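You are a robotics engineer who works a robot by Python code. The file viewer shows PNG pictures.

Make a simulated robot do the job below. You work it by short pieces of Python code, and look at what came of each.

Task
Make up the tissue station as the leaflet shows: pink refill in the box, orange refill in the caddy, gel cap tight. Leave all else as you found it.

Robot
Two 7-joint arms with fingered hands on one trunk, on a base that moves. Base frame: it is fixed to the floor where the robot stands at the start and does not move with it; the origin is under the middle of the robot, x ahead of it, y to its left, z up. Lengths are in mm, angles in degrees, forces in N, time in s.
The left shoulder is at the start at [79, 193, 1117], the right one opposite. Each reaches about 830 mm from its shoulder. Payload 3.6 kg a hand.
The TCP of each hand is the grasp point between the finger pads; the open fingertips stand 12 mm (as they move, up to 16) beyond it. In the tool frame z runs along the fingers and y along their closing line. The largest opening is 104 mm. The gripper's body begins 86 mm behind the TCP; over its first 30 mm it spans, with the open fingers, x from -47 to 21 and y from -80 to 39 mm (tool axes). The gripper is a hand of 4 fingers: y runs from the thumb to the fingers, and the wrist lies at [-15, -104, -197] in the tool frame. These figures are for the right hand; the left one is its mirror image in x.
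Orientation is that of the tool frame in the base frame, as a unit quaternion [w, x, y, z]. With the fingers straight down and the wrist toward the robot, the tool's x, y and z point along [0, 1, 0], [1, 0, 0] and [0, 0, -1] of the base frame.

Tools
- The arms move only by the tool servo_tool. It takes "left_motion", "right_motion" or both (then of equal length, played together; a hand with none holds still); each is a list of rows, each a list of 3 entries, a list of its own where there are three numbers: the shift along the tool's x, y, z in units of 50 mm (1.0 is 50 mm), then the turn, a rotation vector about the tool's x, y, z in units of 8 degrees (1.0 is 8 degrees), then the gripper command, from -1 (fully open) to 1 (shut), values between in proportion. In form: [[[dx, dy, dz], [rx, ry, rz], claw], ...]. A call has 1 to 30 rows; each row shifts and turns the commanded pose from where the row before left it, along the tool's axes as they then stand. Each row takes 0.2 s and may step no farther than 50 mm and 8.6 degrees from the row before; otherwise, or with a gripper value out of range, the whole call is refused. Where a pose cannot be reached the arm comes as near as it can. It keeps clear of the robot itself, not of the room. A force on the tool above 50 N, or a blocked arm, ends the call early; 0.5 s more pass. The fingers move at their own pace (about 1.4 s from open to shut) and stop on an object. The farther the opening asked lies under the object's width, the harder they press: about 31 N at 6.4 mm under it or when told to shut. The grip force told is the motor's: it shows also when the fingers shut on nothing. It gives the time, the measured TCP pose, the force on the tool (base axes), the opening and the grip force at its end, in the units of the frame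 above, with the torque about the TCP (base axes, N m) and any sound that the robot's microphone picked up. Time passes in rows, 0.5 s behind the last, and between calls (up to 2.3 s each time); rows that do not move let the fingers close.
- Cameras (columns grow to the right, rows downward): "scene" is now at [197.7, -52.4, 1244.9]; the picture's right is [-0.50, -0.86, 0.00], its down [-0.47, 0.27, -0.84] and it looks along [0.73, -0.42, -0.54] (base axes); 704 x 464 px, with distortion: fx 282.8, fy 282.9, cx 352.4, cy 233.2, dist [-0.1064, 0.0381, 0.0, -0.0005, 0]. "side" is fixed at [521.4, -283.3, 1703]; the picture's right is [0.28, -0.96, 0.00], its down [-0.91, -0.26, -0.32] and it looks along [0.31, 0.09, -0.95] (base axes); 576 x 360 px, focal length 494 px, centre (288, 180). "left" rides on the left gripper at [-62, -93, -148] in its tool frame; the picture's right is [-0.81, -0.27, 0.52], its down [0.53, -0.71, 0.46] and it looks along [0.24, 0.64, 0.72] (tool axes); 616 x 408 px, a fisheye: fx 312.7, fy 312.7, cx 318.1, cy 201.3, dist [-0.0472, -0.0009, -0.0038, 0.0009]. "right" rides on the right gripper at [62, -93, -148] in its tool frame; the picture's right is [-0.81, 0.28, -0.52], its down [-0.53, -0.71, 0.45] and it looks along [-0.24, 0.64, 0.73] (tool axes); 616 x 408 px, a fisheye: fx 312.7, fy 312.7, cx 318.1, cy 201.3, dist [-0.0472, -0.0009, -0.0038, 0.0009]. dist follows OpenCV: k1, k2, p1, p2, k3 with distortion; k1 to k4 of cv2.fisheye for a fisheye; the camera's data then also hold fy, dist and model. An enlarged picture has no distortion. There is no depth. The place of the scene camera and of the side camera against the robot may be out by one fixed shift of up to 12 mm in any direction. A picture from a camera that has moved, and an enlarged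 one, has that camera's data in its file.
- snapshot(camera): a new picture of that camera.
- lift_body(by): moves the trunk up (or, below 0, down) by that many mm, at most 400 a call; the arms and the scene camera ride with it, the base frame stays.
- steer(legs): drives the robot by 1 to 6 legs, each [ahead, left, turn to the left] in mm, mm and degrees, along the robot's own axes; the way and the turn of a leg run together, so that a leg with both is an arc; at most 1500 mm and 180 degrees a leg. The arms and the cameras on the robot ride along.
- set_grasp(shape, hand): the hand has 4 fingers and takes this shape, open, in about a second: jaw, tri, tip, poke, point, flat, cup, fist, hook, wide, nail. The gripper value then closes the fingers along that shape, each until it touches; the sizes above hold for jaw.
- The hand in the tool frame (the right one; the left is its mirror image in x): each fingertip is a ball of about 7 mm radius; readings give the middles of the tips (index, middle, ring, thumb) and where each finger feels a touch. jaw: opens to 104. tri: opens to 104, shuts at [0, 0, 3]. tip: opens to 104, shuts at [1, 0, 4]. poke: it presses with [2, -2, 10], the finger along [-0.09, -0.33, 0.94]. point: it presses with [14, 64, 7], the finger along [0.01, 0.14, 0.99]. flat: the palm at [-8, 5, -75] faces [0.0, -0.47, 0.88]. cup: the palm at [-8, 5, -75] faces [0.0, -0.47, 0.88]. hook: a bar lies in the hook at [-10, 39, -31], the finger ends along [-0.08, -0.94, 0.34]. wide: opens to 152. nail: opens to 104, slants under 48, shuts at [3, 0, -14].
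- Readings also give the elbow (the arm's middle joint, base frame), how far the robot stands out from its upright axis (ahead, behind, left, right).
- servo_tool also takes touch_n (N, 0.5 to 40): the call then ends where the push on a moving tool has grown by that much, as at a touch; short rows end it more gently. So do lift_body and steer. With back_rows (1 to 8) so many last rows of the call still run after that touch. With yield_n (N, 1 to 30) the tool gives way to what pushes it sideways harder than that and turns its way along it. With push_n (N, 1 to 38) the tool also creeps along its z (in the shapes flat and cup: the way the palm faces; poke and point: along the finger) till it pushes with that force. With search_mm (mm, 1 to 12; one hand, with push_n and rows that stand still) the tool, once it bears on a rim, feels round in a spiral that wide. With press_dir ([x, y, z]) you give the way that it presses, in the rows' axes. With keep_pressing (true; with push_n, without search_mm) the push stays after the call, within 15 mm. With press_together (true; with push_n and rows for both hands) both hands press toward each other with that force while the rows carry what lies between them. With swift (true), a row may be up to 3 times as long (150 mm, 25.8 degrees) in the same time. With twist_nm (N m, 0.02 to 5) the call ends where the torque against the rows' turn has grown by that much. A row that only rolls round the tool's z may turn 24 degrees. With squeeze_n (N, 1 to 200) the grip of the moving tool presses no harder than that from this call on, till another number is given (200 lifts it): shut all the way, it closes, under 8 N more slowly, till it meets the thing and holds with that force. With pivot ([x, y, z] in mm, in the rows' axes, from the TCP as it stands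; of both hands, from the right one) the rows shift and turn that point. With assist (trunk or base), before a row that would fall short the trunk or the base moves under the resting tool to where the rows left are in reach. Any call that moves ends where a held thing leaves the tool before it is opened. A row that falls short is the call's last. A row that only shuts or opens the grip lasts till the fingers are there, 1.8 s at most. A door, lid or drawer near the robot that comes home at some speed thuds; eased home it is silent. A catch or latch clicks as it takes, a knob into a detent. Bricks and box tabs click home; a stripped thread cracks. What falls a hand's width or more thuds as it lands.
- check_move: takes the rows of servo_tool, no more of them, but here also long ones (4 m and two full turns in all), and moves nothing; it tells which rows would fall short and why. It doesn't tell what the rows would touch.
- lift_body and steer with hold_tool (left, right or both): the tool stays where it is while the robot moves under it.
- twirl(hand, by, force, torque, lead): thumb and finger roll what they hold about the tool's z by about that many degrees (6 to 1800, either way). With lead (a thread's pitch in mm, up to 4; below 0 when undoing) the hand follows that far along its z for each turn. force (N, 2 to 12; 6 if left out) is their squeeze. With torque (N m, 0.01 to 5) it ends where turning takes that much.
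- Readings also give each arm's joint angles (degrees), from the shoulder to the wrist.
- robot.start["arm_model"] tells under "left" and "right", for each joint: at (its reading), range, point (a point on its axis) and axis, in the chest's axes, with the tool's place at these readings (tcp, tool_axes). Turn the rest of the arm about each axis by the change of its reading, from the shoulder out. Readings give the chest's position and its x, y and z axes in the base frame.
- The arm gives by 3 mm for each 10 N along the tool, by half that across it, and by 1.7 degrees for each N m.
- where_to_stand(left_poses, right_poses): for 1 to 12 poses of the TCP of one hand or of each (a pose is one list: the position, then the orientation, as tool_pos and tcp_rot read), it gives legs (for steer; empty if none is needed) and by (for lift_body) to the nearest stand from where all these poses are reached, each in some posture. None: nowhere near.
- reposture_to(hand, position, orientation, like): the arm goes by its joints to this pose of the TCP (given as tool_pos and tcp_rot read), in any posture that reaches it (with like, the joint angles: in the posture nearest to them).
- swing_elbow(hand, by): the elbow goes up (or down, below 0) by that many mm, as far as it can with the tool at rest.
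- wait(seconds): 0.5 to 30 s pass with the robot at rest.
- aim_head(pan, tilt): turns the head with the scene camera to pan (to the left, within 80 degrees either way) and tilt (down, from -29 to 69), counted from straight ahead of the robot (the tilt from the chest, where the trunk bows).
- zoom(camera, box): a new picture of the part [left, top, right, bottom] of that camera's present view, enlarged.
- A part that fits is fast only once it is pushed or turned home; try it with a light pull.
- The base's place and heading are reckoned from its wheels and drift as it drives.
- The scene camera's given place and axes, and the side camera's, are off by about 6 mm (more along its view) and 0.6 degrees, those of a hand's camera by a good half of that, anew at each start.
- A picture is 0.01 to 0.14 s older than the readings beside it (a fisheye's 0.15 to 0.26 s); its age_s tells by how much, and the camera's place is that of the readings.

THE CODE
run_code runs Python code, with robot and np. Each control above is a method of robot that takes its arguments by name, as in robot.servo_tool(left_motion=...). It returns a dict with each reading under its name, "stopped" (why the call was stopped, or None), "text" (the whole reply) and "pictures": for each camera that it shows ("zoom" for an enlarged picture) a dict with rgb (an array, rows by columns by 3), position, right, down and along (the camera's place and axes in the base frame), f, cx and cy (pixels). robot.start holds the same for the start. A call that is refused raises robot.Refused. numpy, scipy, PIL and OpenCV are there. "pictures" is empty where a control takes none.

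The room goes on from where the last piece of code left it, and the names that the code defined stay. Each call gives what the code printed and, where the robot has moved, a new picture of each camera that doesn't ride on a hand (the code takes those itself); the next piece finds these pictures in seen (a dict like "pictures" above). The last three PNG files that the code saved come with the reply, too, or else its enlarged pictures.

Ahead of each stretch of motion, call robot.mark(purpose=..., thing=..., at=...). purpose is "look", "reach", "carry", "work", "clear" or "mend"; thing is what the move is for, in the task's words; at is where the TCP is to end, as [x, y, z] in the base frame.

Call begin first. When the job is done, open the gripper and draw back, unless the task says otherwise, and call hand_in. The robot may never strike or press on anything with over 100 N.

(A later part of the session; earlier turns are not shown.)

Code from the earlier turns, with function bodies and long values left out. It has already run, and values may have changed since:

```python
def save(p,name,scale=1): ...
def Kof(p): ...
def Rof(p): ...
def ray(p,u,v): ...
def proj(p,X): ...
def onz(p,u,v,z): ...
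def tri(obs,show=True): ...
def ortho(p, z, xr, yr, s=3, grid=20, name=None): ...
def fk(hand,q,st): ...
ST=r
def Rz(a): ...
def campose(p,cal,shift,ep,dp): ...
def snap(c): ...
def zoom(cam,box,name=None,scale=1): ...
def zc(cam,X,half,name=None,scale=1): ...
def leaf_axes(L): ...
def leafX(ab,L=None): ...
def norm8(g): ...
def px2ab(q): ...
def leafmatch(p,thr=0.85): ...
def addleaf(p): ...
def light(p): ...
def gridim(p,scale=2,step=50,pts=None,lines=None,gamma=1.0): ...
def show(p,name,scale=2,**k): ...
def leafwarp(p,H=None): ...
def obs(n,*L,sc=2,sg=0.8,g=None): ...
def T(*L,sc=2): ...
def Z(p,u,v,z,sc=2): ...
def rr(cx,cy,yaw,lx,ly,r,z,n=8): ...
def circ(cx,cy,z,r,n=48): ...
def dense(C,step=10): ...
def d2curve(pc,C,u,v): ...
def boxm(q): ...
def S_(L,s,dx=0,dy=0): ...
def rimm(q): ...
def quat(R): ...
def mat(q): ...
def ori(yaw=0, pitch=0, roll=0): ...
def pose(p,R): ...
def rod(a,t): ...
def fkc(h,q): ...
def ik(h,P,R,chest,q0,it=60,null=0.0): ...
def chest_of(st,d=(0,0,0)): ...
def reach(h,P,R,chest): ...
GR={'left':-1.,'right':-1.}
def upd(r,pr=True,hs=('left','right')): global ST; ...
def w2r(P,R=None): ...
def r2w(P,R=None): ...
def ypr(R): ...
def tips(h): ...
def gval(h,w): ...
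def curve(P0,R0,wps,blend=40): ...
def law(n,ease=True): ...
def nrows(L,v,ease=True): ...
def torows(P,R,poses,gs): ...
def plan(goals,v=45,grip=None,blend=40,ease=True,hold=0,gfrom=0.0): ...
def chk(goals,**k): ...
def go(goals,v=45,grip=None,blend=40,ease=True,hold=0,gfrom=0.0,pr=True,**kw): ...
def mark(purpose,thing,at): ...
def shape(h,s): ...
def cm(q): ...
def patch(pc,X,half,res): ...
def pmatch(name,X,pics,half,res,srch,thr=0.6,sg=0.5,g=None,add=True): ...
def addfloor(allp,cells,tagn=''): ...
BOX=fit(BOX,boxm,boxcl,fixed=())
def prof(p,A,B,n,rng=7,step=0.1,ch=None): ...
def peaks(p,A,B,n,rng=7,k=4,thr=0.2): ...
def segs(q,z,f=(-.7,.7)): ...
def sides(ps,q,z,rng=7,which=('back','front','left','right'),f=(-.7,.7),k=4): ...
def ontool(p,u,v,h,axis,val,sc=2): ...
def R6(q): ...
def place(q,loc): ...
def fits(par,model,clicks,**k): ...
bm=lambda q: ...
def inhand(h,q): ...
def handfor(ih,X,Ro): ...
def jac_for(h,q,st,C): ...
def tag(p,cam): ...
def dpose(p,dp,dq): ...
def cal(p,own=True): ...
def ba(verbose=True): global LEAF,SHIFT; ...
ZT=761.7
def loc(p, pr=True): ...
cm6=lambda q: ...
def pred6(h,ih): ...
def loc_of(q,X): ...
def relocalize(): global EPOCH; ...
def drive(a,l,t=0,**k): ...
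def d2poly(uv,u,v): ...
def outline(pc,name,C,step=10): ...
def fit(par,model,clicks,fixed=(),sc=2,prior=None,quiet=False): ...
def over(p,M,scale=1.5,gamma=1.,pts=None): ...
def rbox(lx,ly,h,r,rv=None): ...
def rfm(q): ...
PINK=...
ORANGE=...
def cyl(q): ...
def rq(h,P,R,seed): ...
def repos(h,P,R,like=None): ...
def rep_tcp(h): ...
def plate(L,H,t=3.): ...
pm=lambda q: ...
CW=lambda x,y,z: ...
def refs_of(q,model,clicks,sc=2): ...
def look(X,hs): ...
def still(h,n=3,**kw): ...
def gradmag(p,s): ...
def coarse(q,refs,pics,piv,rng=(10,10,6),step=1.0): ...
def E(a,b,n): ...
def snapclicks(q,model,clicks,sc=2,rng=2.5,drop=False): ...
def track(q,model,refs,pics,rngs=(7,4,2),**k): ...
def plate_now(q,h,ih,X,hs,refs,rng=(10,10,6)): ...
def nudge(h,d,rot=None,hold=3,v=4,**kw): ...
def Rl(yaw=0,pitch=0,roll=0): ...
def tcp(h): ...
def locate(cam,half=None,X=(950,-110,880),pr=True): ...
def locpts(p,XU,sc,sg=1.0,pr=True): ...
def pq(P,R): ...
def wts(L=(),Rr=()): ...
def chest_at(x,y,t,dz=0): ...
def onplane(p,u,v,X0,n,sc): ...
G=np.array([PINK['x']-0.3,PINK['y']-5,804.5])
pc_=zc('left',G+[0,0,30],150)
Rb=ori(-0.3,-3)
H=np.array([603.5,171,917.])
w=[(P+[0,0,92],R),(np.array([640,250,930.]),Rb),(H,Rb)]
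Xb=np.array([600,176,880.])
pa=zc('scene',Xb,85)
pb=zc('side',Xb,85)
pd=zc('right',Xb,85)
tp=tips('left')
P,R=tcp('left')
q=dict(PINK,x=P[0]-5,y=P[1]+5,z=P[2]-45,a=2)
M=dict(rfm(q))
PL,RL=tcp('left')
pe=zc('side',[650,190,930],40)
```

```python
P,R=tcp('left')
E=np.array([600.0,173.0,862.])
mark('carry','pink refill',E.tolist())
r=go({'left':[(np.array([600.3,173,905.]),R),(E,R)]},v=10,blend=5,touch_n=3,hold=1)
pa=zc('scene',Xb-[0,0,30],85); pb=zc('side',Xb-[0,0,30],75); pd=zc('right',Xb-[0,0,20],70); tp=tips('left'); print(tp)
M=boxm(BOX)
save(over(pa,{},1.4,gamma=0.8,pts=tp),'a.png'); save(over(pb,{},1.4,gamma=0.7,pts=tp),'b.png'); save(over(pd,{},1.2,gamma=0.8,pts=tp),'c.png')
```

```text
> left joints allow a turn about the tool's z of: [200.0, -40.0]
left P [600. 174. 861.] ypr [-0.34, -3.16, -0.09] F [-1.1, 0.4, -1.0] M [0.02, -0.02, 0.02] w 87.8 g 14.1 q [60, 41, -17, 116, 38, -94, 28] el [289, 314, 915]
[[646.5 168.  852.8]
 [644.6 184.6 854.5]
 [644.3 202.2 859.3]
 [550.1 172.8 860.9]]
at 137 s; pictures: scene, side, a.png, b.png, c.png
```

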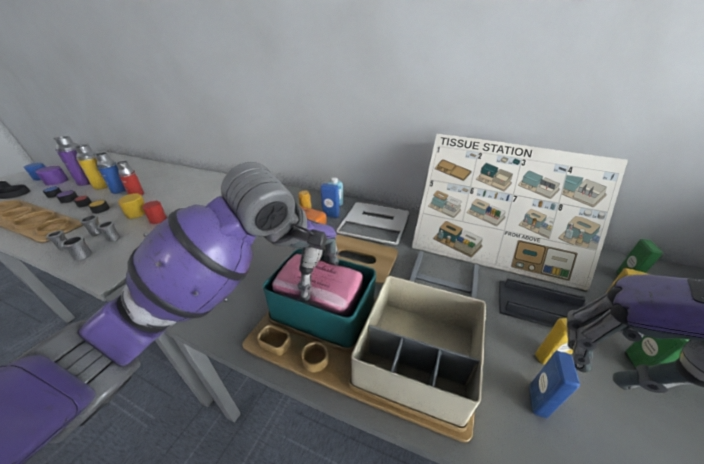

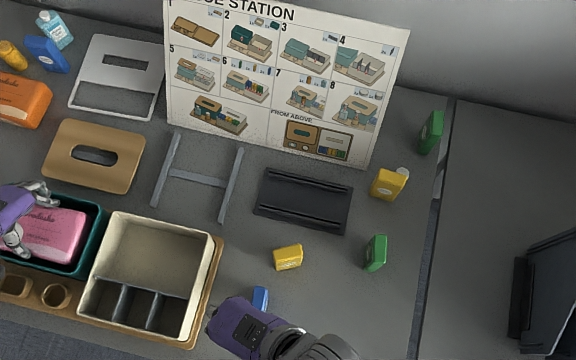

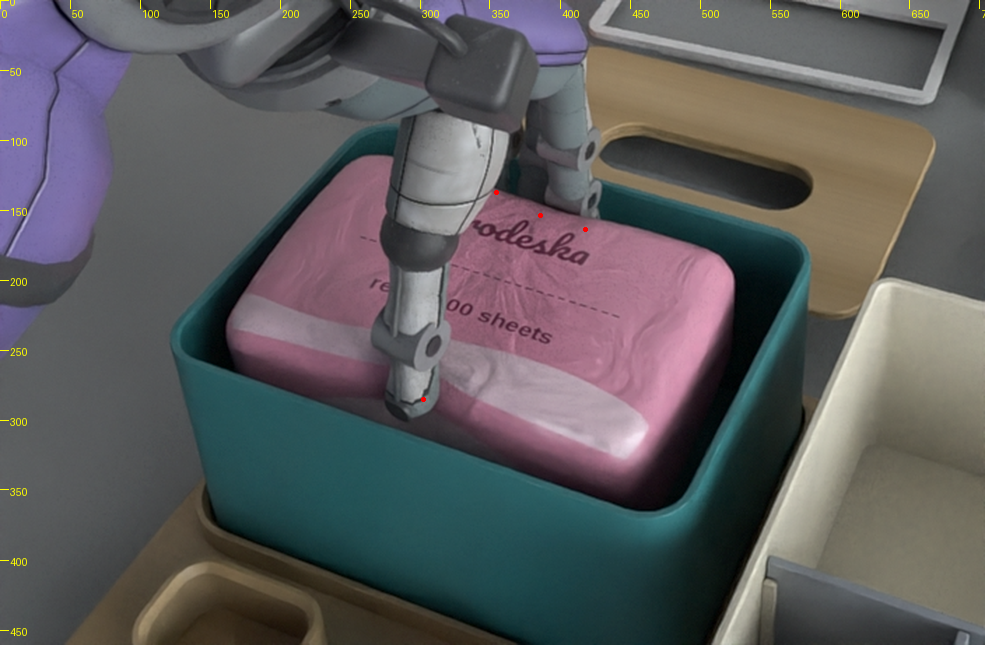

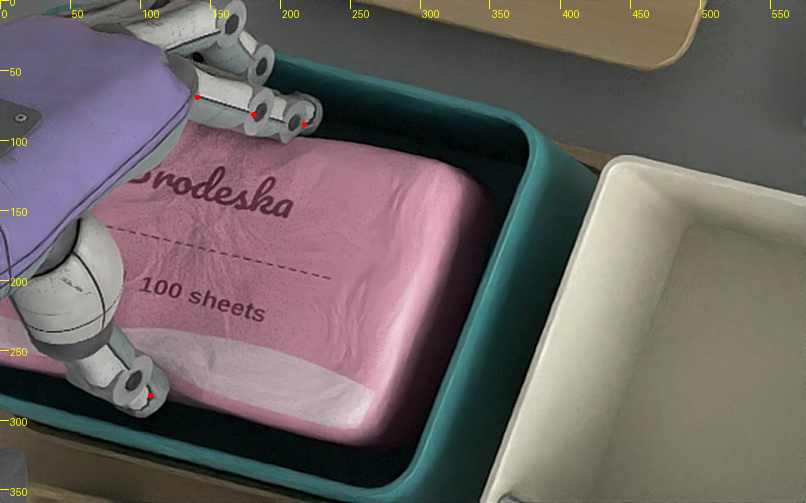

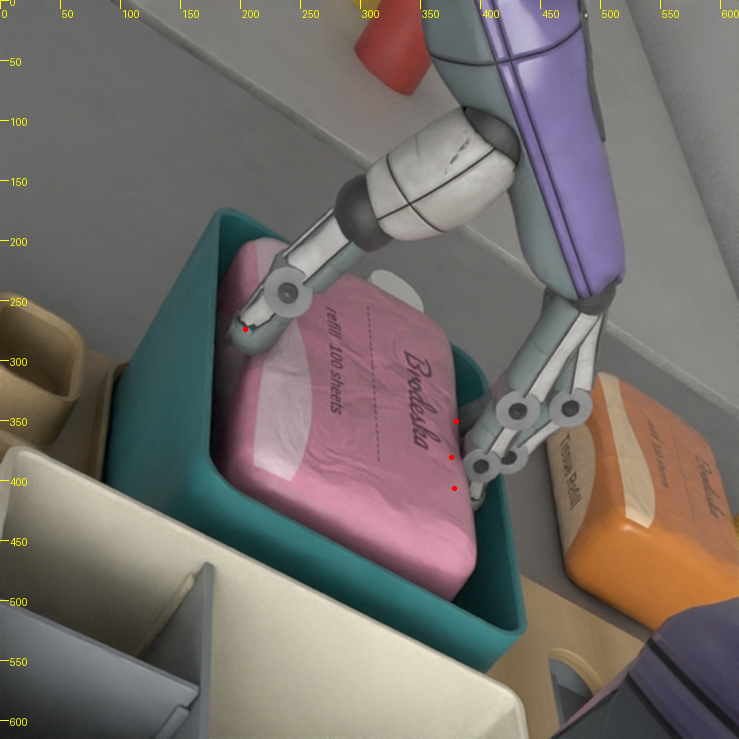

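```python
g=gval('left',96)
mark('clear','pink refill',[600,174,905])
r=robot.servo_tool(left_motion=[[[0,0,0],[0,0,0],g],[[0,0,0],[0,0,0],g]]); GR['left']=g; upd(r,True,['left']); print(ST['left_fingertips'])
pa=zc('scene',Xb-[0,0,30],85); pb=zc('side',Xb-[0,0,30],75); pd=zc('right',Xb-[0,0,20],70); tp=tips('left'); print(tp)
save(over(pa,{},1.4,gamma=0.8,pts=tp),'a.png'); save(over(pb,{},1.4,gamma=0.7,pts=tp),'b.png'); save(over(pd,{},1.2,gamma=0.8,pts=tp),'c.png')
```

```text
> left joints allow a turn about the tool's z of: [200.0, -40.0]
left P [599.7 174.4 862.9] ypr [-0.25, -3.08, -0.01] F [-1.4, 0.9, 3.5] M [0.03, -0.03, 0.08] w 94.2 g 0.0 q [60, 41, -17, 116, 38, -94, 28] el [287, 314, 919]
    left_mean force [-0.37, 0.44, -0.03]
    left_touch [None, [10.8, 62.3, 2.9], [27.3, 60.7, 2.7], [-4.1, -61.9, 8.9]]
[[-6.3, 54.7, 3.9], [11.4, 53.0, 3.6], [27.7, 54.5, 1.1], [-0.5, -54.2, 3.2]]
[[654.1 167.9 856.1]
 [652.5 185.6 856.5]
 [654.2 201.9 858.9]
 [545.4 174.2 862.6]]
at 139 s; pictures: scene, side, a.png, b.png, c.png
```

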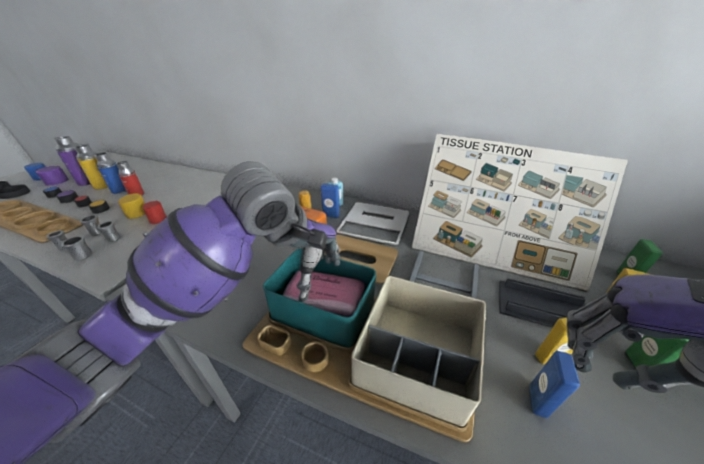

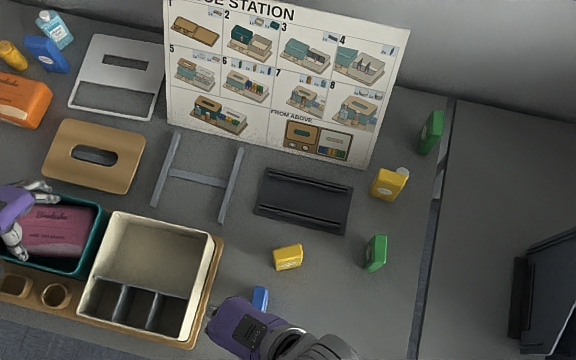

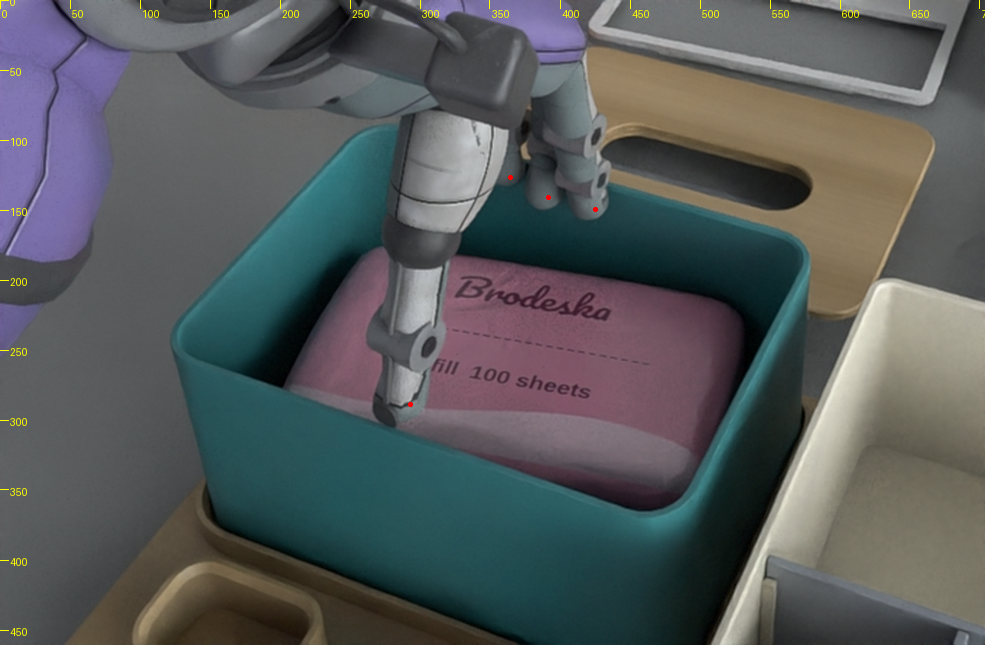

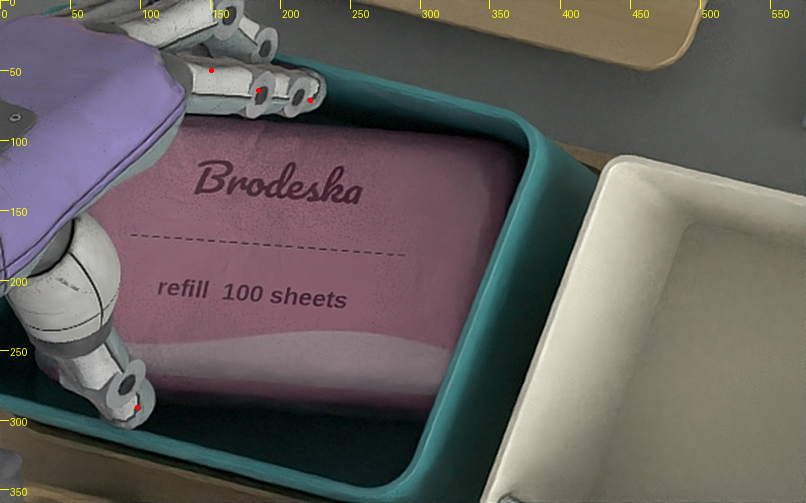

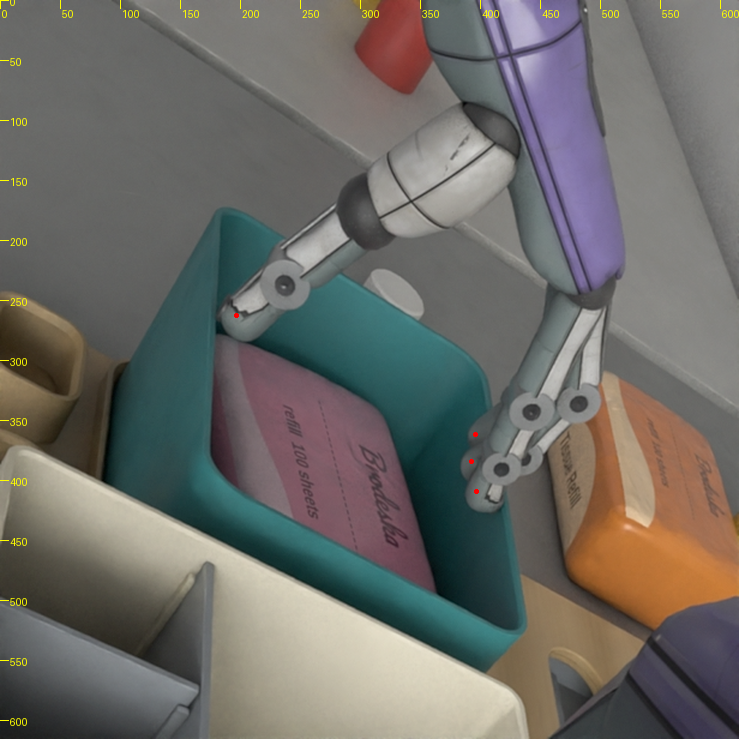

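```python
PK={'blueN':(583,-225),'yelN':(660,-237),'grnN':(715,-395),'yelF':(855,-385),'grnF':(980,-440)}
PS={k:zc('side',[x,y,830],48) for k,(x,y) in PK.items()}
show(PS['yelF'],'a.png',1.5); show(PS['grnF'],'b.png',1.5); show(PS['grnN'],'c.png',1.5)
```

```text
at 139 s; pictures: a.png, b.png, c.png
```

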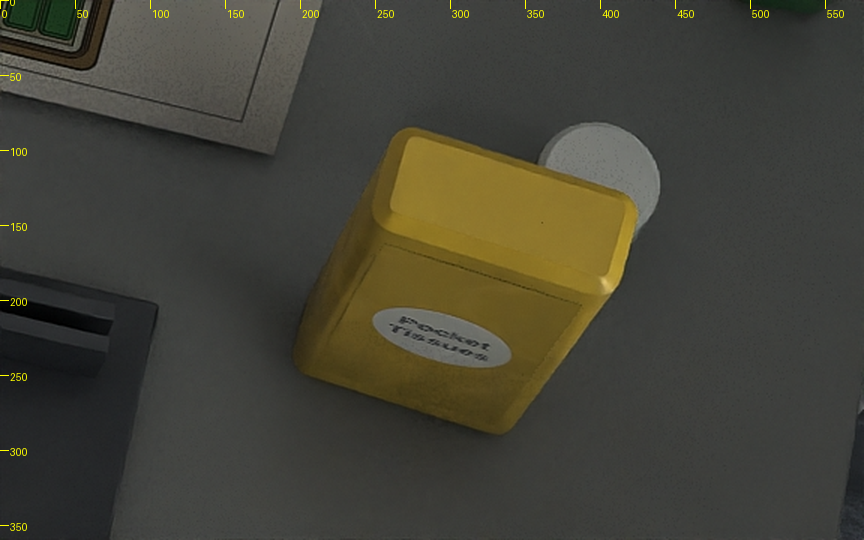

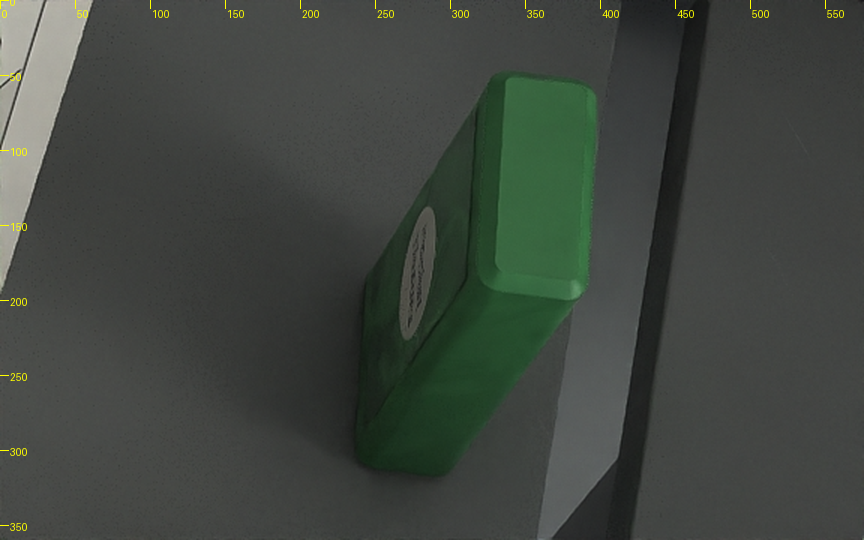

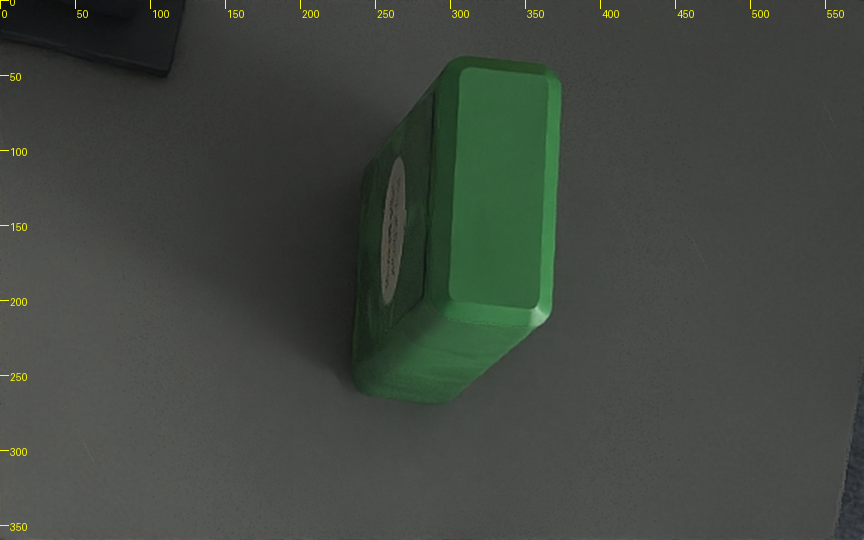

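```python
def packm(q):
    L,t,h,c=q['L'],q['t'],q['h'],q['ch']; r=4.5
    Hh=np.vstack([rr(0,0,0,L,t,r,c,4),rr(0,0,0,L,t,r,h-c,4),rr(0,0,0,L-2*c,t-2*c,max(r-c,.3),h,4),rr(0,0,0,L-2*c,t-2*c,max(r-c,.3),0,4)])
    return place(q,dict(H=Hh,top=rr(0,0,0,L-2*c,t-2*c,max(r-c,.3),h,4)))
def pk(x,y,a): return dict(x=x,y=y,z=ZT,a=a,L=53,t=24,h=104,ch=3)
PACK={}
cl=[(PS['yelF'],'H',S_([(450,137),(530,160),(600,183),(636,225),(620,280),(570,352),(525,415),(470,426),(400,406),(330,383),(300,335),(340,248),(380,160)],1.5)),
    (PS['yelF'],'top',S_([(440,145),(520,170),(590,192),(618,235),(570,266),(490,242),(420,221),(397,175)],1.5))]
PACK['yelF']=fits(pk(855,-385,90),packm,cl,fixed=('z',))
cl=[(PS['grnF'],'H',S_([(530,72),(565,77),(596,120),(592,200),(586,280),(540,350),(480,428),(425,476),(385,472),(356,430),(361,340),(400,230),(450,150)],1.5)),
    (PS['grnF'],'top',S_([(530,80),(560,84),(585,130),(581,200),(577,260),(550,277),(515,273),(497,230),(502,130)],1.5))]
PACK['grnF']=fits(pk(980,-440,10),packm,cl,fixed=('z',))
cl=[(PS['grnN'],'H',S_([(490,57),(530,61),(560,120),(556,200),(552,290),(510,350),(470,384),(420,402),(385,398),(353,350),(357,260),(390,135),(425,90)],1.5)),
    (PS['grnN'],'top',S_([(485,69),(525,72),(547,120),(544,200),(540,280),(510,307),(475,304),(451,260),(457,130)],1.5))]
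PACK['grnN']=fits(pk(715,-395,12),packm,cl,fixed=('z',))
show(PS['yelN'],'a.png',1.5); show(PS['blueN'],'b.png',1.5); pz=zc('scene',[620,-230,820],70); show(pz,'c.png',1.3)
```

```text
x=858.80(0.2) y=-392.70(0.1) a=87.36(0.3) L=50.75(0.2) t=22.67(0.3) h=104.04(0.5) ch=2.84(0.1) | res rms 1.00 max 4.4
x=987.86(0.2) y=-451.50(0.1) a=7.53(0.3) L=50.79(0.3) t=22.81(0.2) h=104.62(0.5) ch=2.80(0.1) | res rms 0.42 max 1.0
x=726.22(0.2) y=-399.35(0.1) a=9.77(0.3) L=50.95(0.2) t=22.91(0.2) h=103.35(0.9) ch=2.93(0.1) | res rms 0.19 max 0.5
at 139 s; pictures: a.png, b.png, c.png
```

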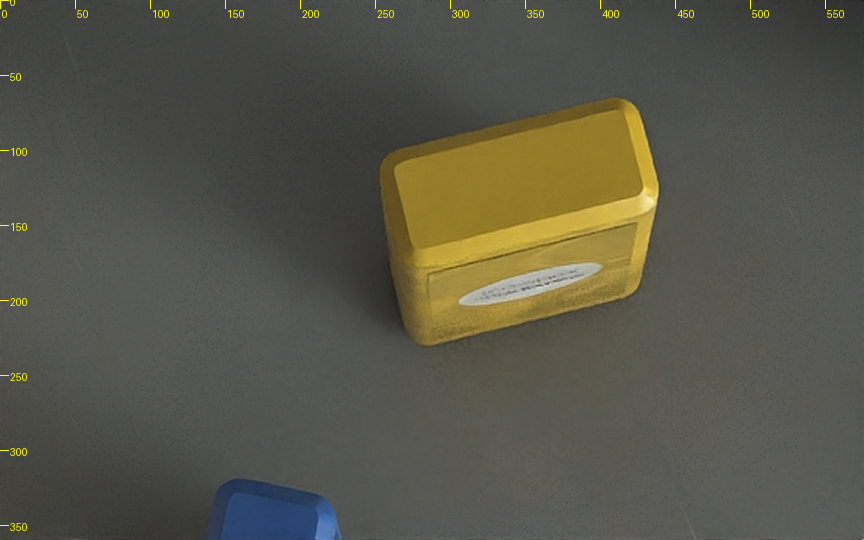

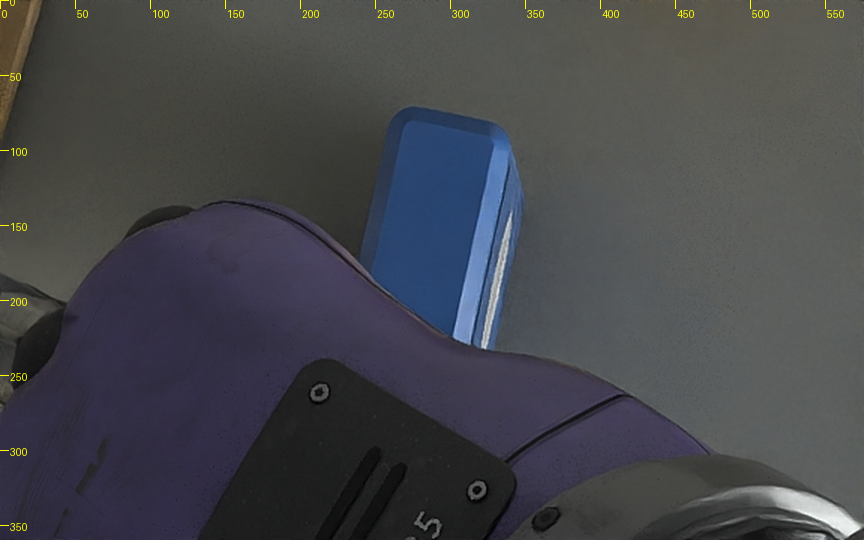

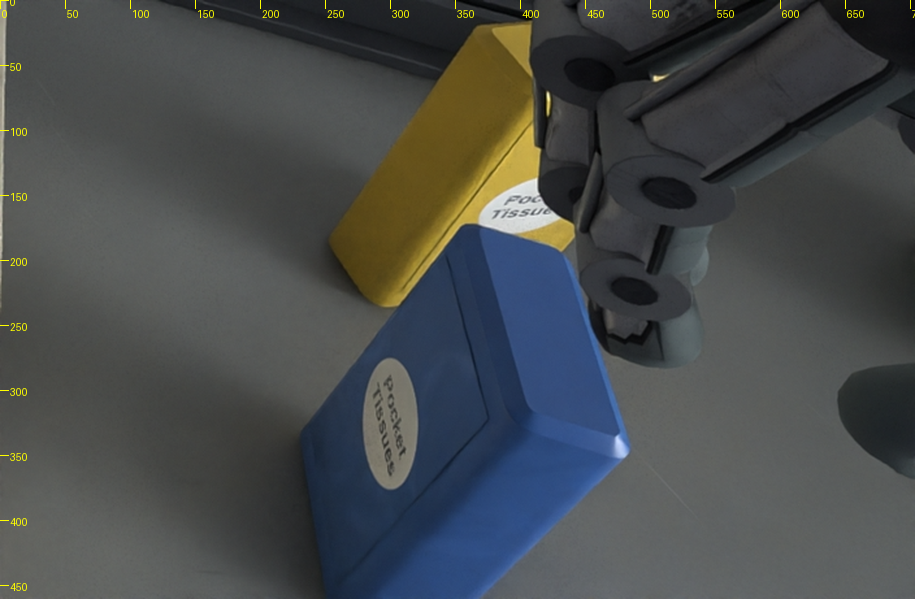

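```python
cl=[(PS['yelN'],'H',S_([(440,138),(520,118),(590,101),(646,140),(656,180),(648,250),(580,310),(500,329),(450,341),(400,305),(383,200)],1.5)),
    (PS['yelN'],'top',S_([(440,151),(520,132),(590,115),(633,145),(600,204),(520,224),(450,241),(404,210)],1.5))]
PACK['yelN']=fits(dict(pk(660,-237,120),L=51,t=23),packm,cl,fixed=('z','h'))
cl=[(PS['blueN'],'H',S_([(440,110),(475,117),(381,150),(368,210),(520,180),(510,270),(498,330)],1.5)),
    (PS['blueN'],'top',S_([(440,126),(470,132),(398,160),(382,235),(485,190),(462,290)],1.5)),
    (pz,'H',S_([(420,272),(360,355),(315,420),(306,480),(320,570),(520,558),(590,490),(605,380),(580,300),(520,235)],1.3))]
PACK['blueN']=fits(dict(pk(583,-225,2),L=51,t=23),packm,cl,fixed=('z','h','L','t'))
P,R=tcp('right'); PL,RL=tcp('left')
wl=[(PL+[0,0,45],RL),(np.array([690,305,905.]),ori(0.3,-3))]
wr=[(np.array([540,-385,965.]),ori(80,3))]
chk({'right':wr,'left':wl})
```

```text
x=675.51(0.1) y=-249.98(0.1) a=119.89(0.3) L=50.94(0.2) t=22.81(0.2) ch=2.90(0.1) | res rms 0.20 max 0.4
x=583.37(0.1) y=-224.88(0.1) a=4.13(0.3) ch=3.05(0.1) | res rms 1.69 max 4.2
7 rows: every row is in reach
left fingertips at the last pose, as now bent (base frame): [[746.0, 299.0, 897.0], [745.0, 316.0, 897.0], [746.0, 332.0, 900.0], [637.0, 305.0, 904.0]]
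right fingertips at the last pose, as now bent (base frame): [[534.0, -367.0, 958.0], [552.0, -370.0, 958.0], [563.0, -399.0, 1017.0], [537.0, -403.0, 958.0]]
at 139 s; pictures: scene, side
```

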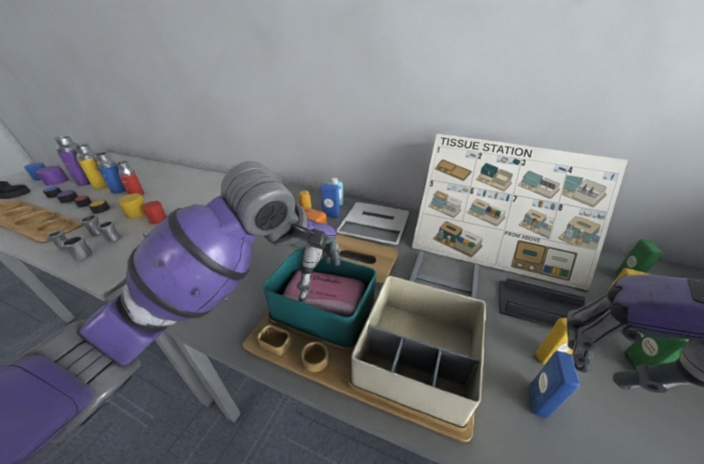

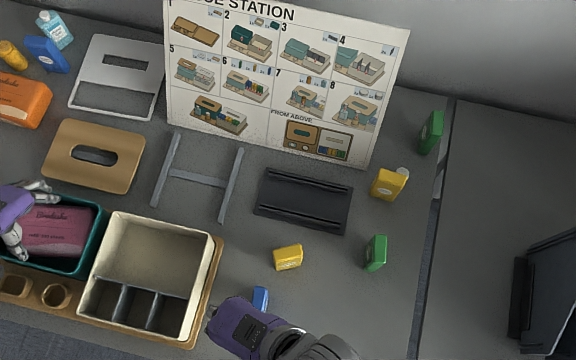

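```python
mark('reach','orange refill',[826,389,880])
r=go({'right':wr,'left':wl},v=36,blend=20,grip={'left':-1},gfrom=0.35)
pbox=zc('side',[600,176,830],75); pboxs=zc('scene',[600,176,830],85)
OLD={'lid':zc('scene',[772,192,785],70),'cov':zc('scene',[955,205,770],60),'gel':zc('scene',[960,380,830],50)}
r=drive(132,72)
print(ST['robot x, y, heading'],tcp('left')[0],tcp('right')[0])
save(over(pbox,boxm(BOX),1.3,gamma=0.7),'a.png')
```

```text
> left joints allow a turn about the tool's z of: [60.0, -80.0]
  > right joints allow a turn about the tool's z of: [210.0, -120.0]
right P [ 540.6 -384.4  963.8] ypr [79.5, 2.85, 0.26] F [-1.1, 0.4, 0.4] M [0.02, 0.0, 0.0] w 21.6 g 0.1 q [93, 72, -47, 94, 117, -86, -58] el [262, -560, 1076]
left P [691.4 304.6 904.2] ypr [0.08, -3.16, 0.08] F [-0.2, -0.6, -0.1] M [-0.02, 0.02, 0.02] w 96.3 g 0.1 q [79, 43, -15, 81, 45, -87, 4] el [338, 321, 978]
left P [822.6 375.8 904.4] ypr [-0.01, -2.84, 0.08] F [-0.5, -0.6, -0.4] M [-0.01, 0.01, 0.0] w 96.3 g 0.0 q [79, 43, -15, 81, 45, -86, 4] el [470, 392, 978]
right P [ 673.  -314.2  964.1] ypr [79.74, 2.85, 0.26] F [0.1, -1.0, 0.0] M [0.02, 0.01, -0.02] w 21.6 g 0.0 q [93, 72, -47, 94, 116, -86, -58] el [392, -492, 1076]
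epoch 2 69 pts rms 0.07 [1.24, -1.39, 0.05, -0.01, -0.0, 0.0, 0.0, 0.27, 0.19] robot [202.3, -9.7, 0.1] chest [263.9, -8.2, 1127.4]
[202.3, -9.7, 0.1] [823.7 375.7 904.4] [ 673.8 -314.3  964.1]
at 145 s; pictures: scene, side, a.png
```

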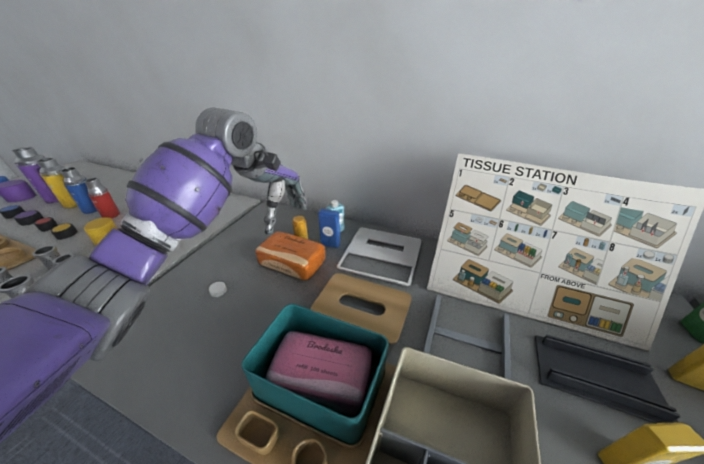

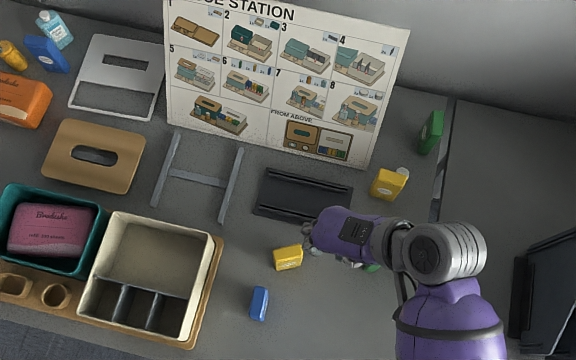

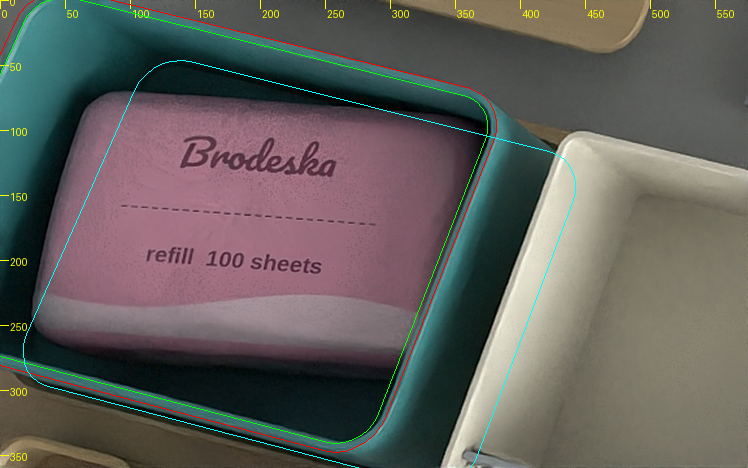

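```python
Xo=[ORANGE['x'],ORANGE['y'],800]
pa=zc('scene',Xo,60); pc_=zc('left',Xo,190); pb=zc('side',Xo,60); tp=tips('left')
save(over(pa,rfm(ORANGE),1.4,gamma=0.8,pts=tp),'a.png'); save(over(pc_,rfm(ORANGE),1.4,gamma=0.8,pts=tp),'b.png'); save(over(pb,rfm(ORANGE),1.2,gamma=0.8,pts=tp),'c.png')
```

```text
at 148 s; pictures: a.png, b.png, c.png
```

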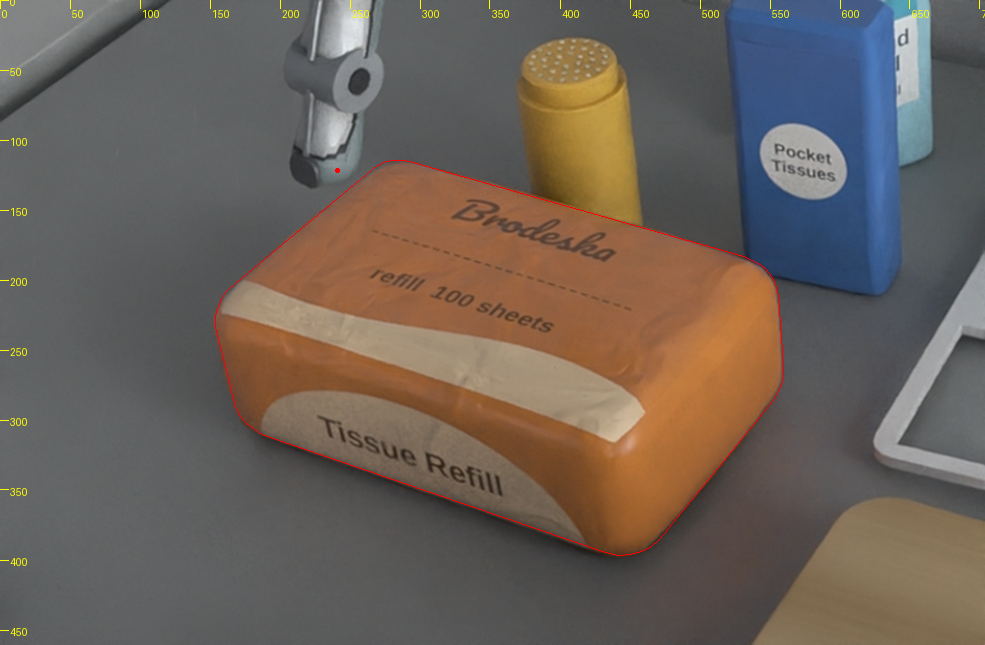

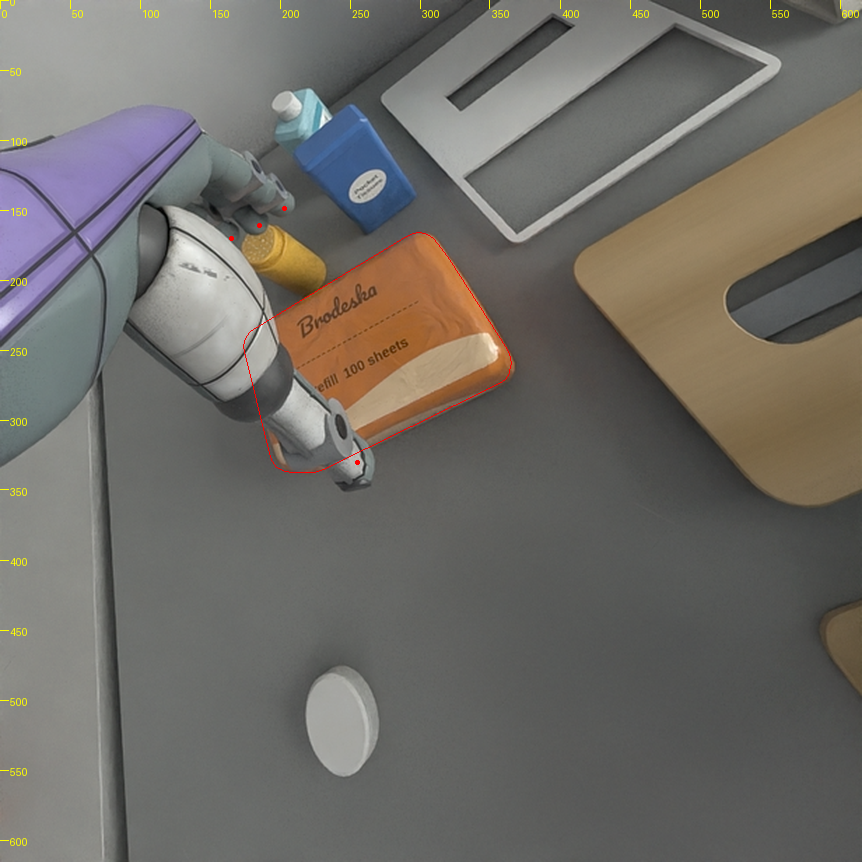

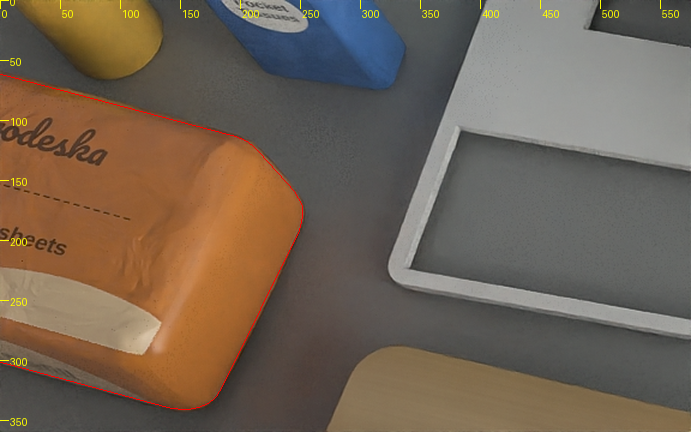

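```python
Xj=[955,385,820]
J1=zc('scene',Xj,45); J2=zc('side',Xj,55); J3=zc('left',Xj,55)
show(J1,'a.png',1.5); show(J2,'b.png',1.6); show(J3,'c.png',1.5)
```

```text
at 151 s; pictures: a.png, b.png, c.png
```

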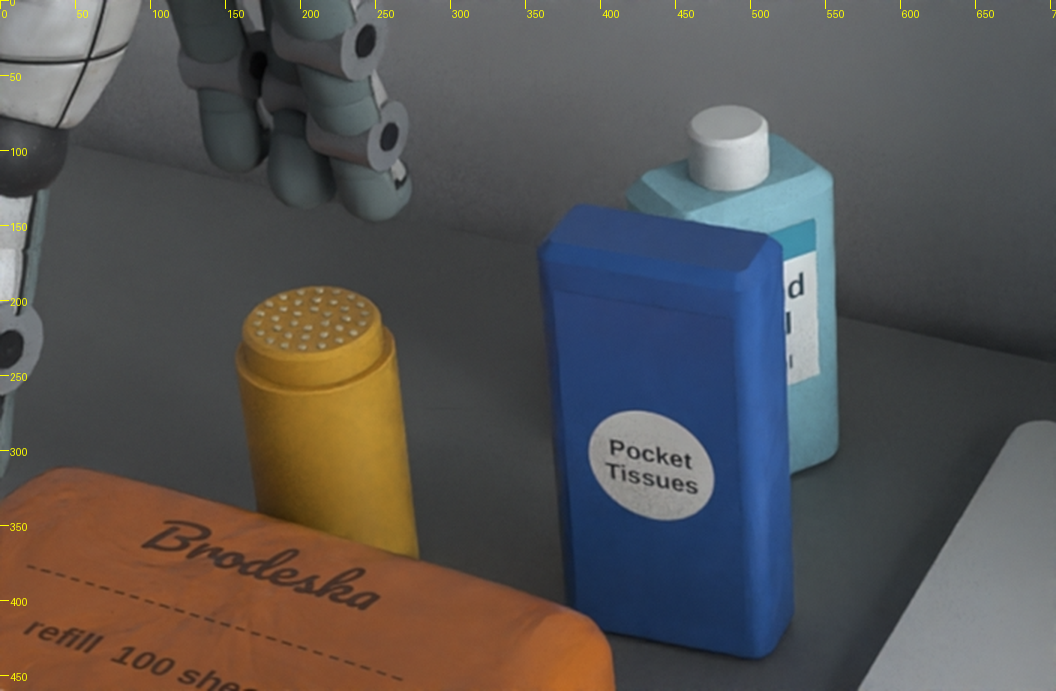

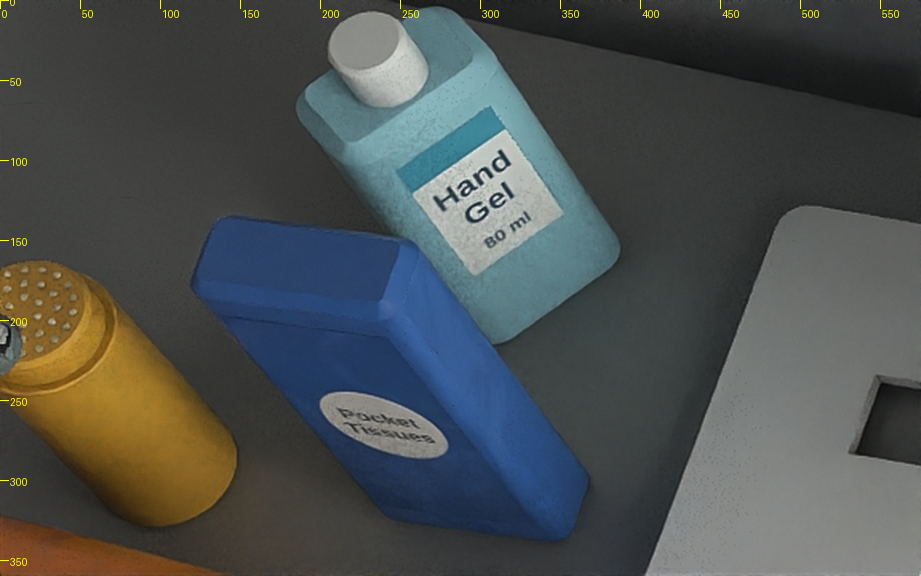

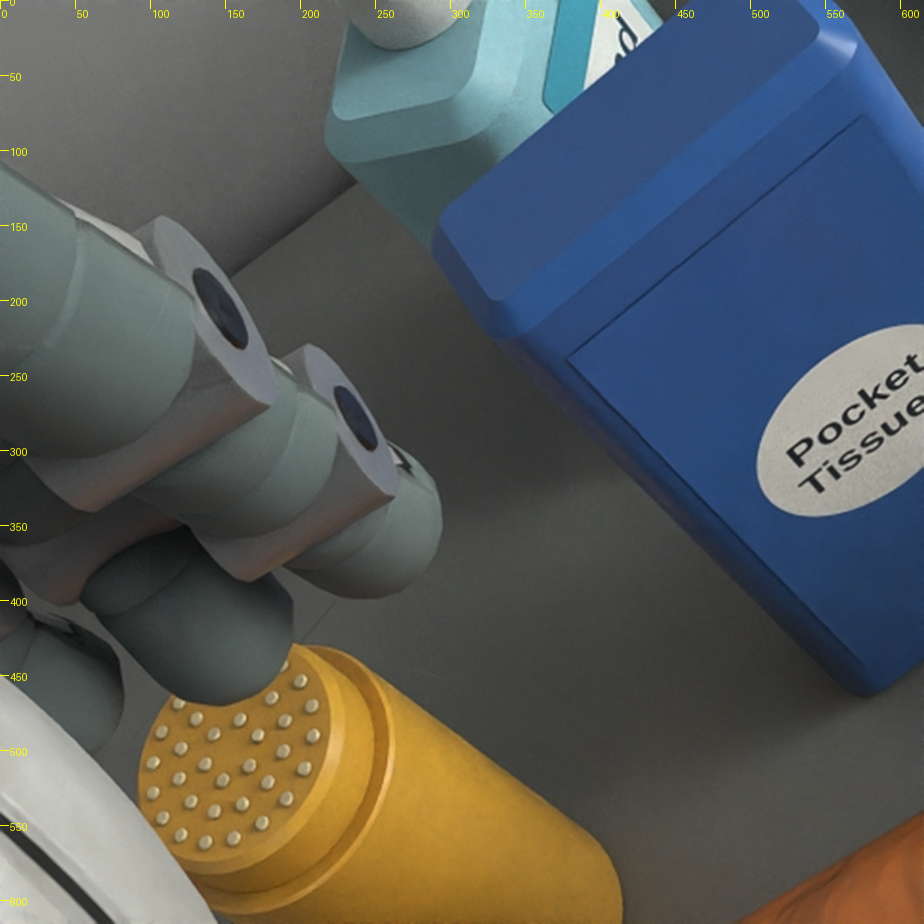

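```python
def C_(r,z): t=np.linspace(0,2*np.pi,49); return np.c_[r*np.cos(t),r*np.sin(t),np.full(49,z)]
def jarm(q):
    return place(q,dict(Hb=np.vstack([C_(q['r']-1,0),C_(q['r'],1),C_(q['r'],q['h']-1),C_(q['r']-1,q['h'])]),Hn=np.vstack([C_(q['rn'],q['h']),C_(q['rn'],q['ht']-1),C_(q['rn']-1,q['ht'])])))
cl=[(J1,'Hb',S_([(240,390),(248,450),(256,500),(398,370),(407,450),(415,530)],1.5)),(J1,'Hn',S_([(244,335),(262,302),(310,286),(350,292),(378,315)],1.5)),
    (J2,'Hb',S_([(30,420),(80,480),(125,518),(170,526),(215,503),(236,455),(200,395),(140,315)],1.6)),(J2,'Hn',S_([(10,265),(45,261),(80,275)],1.6)),
    (J3,'Hb',S_([(400,688),(480,750),(570,820),(612,865),(622,905)],1.5)),(J3,'Hn',S_([(150,725),(139,775),(150,820)],1.5))]
JAR=fits(dict(x=928,y=432,z=ZT,a=0,r=17,h=72,rn=15,ht=81),jarm,cl,fixed=('z','a'))
cl=[(J1,'H',S_([(541,290),(552,420),(564,580),(650,643),(730,655),(792,580),(787,420),(783,280),(600,208),(700,224),(555,228)],1.5)),
    (J2,'H',S_([(250,218),(330,229),(400,239),(440,275),(520,380),(575,455),(580,510),(540,537),(430,525),(360,480),(280,385),(215,312),(202,250)],1.6)),
    (J3,'H',S_([(480,178),(600,85),(680,22),(460,295),(560,405),(700,545),(830,672),(905,672),(870,50),(910,105)],1.5))]
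PACK['blueF']=fits(dict(pk(935,355,100),L=51,t=23),packm,cl,fixed=('z','L','t','h','ch'))
def gelm(q):
    L,t,h,c,r=q['L'],q['t'],q['h'],q['ch'],q['rc']
    Hh=np.vstack([rr(0,0,0,L,t,r,1.5,5),rr(0,0,0,L,t,r,h-q['cz'],5),rr(0,0,0,L-2*c,t-2*c,max(r-c,.3),h,5),rr(0,0,0,L-3,t-3,r-1.5,0,5)])
    return place(q,dict(H=Hh,top=rr(0,0,0,L-2*c,t-2*c,max(r-c,.3),h,5),Hn=np.vstack([C_(q['rn'],h),C_(q['rn'],q['ht']-1),C_(q['rn']-1,q['ht'])])))
cl=[(J1,'H',S_([(800,152),(825,172),(835,240),(837,340),(838,430),(815,467),(650,172),(634,186)],1.5)),(J1,'Hn',S_([(688,135),(688,165),(705,110),(735,105),(765,120),(769,160),(730,190)],1.5)),
    (J2,'H',S_([(440,7),(470,22),(520,92),(570,165),(612,228),(600,280),(540,322),(500,343),(310,135),(350,190),(300,95)],1.6)),(J2,'Hn',S_([(329,45),(345,20),(375,11),(405,25),(427,65),(390,106),(345,85)],1.6)),
    (J3,'H',S_([(340,50),(327,125),(350,178),(400,222)],1.5))]
GEL=fits(dict(x=1000,y=372,z=ZT,a=140,L=48,t=28,h=92,ch=3,cz=5,rc=7,rn=10,ht=108),gelm,cl,fixed=('z','ch','cz'))
M={}; M.update({k+'j':v for k,v in jarm(JAR).items()}); M.update({k+'g':v for k,v in gelm(GEL).items()}); M.update(packm(PACK['blueF']))
save(over(J1,M,1.5),'a.png'); save(over(J2,M,1.6),'b.png'); save(over(J3,M,1.3),'c.png')
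```

```text
x=927.63(0.2) y=423.85(0.2) r=18.66(0.1) h=51.83(0.7) rn=14.26(0.3) ht=70.77(0.5) | res rms 3.63 max 7.9
x=941.77(0.1) y=339.91(0.1) a=97.03(0.5) | res rms 3.40 max 6.2
x=1007.68(0.2) y=359.45(0.1) a=150.10(0.8) L=45.77(0.3) t=24.84(0.5) h=83.86(0.3) rc=6.14(0.7) rn=9.52(0.1) ht=96.26(0.2) | res rms 1.58 max 4.1
at 151 s; pictures: a.png, b.png, c.png
```

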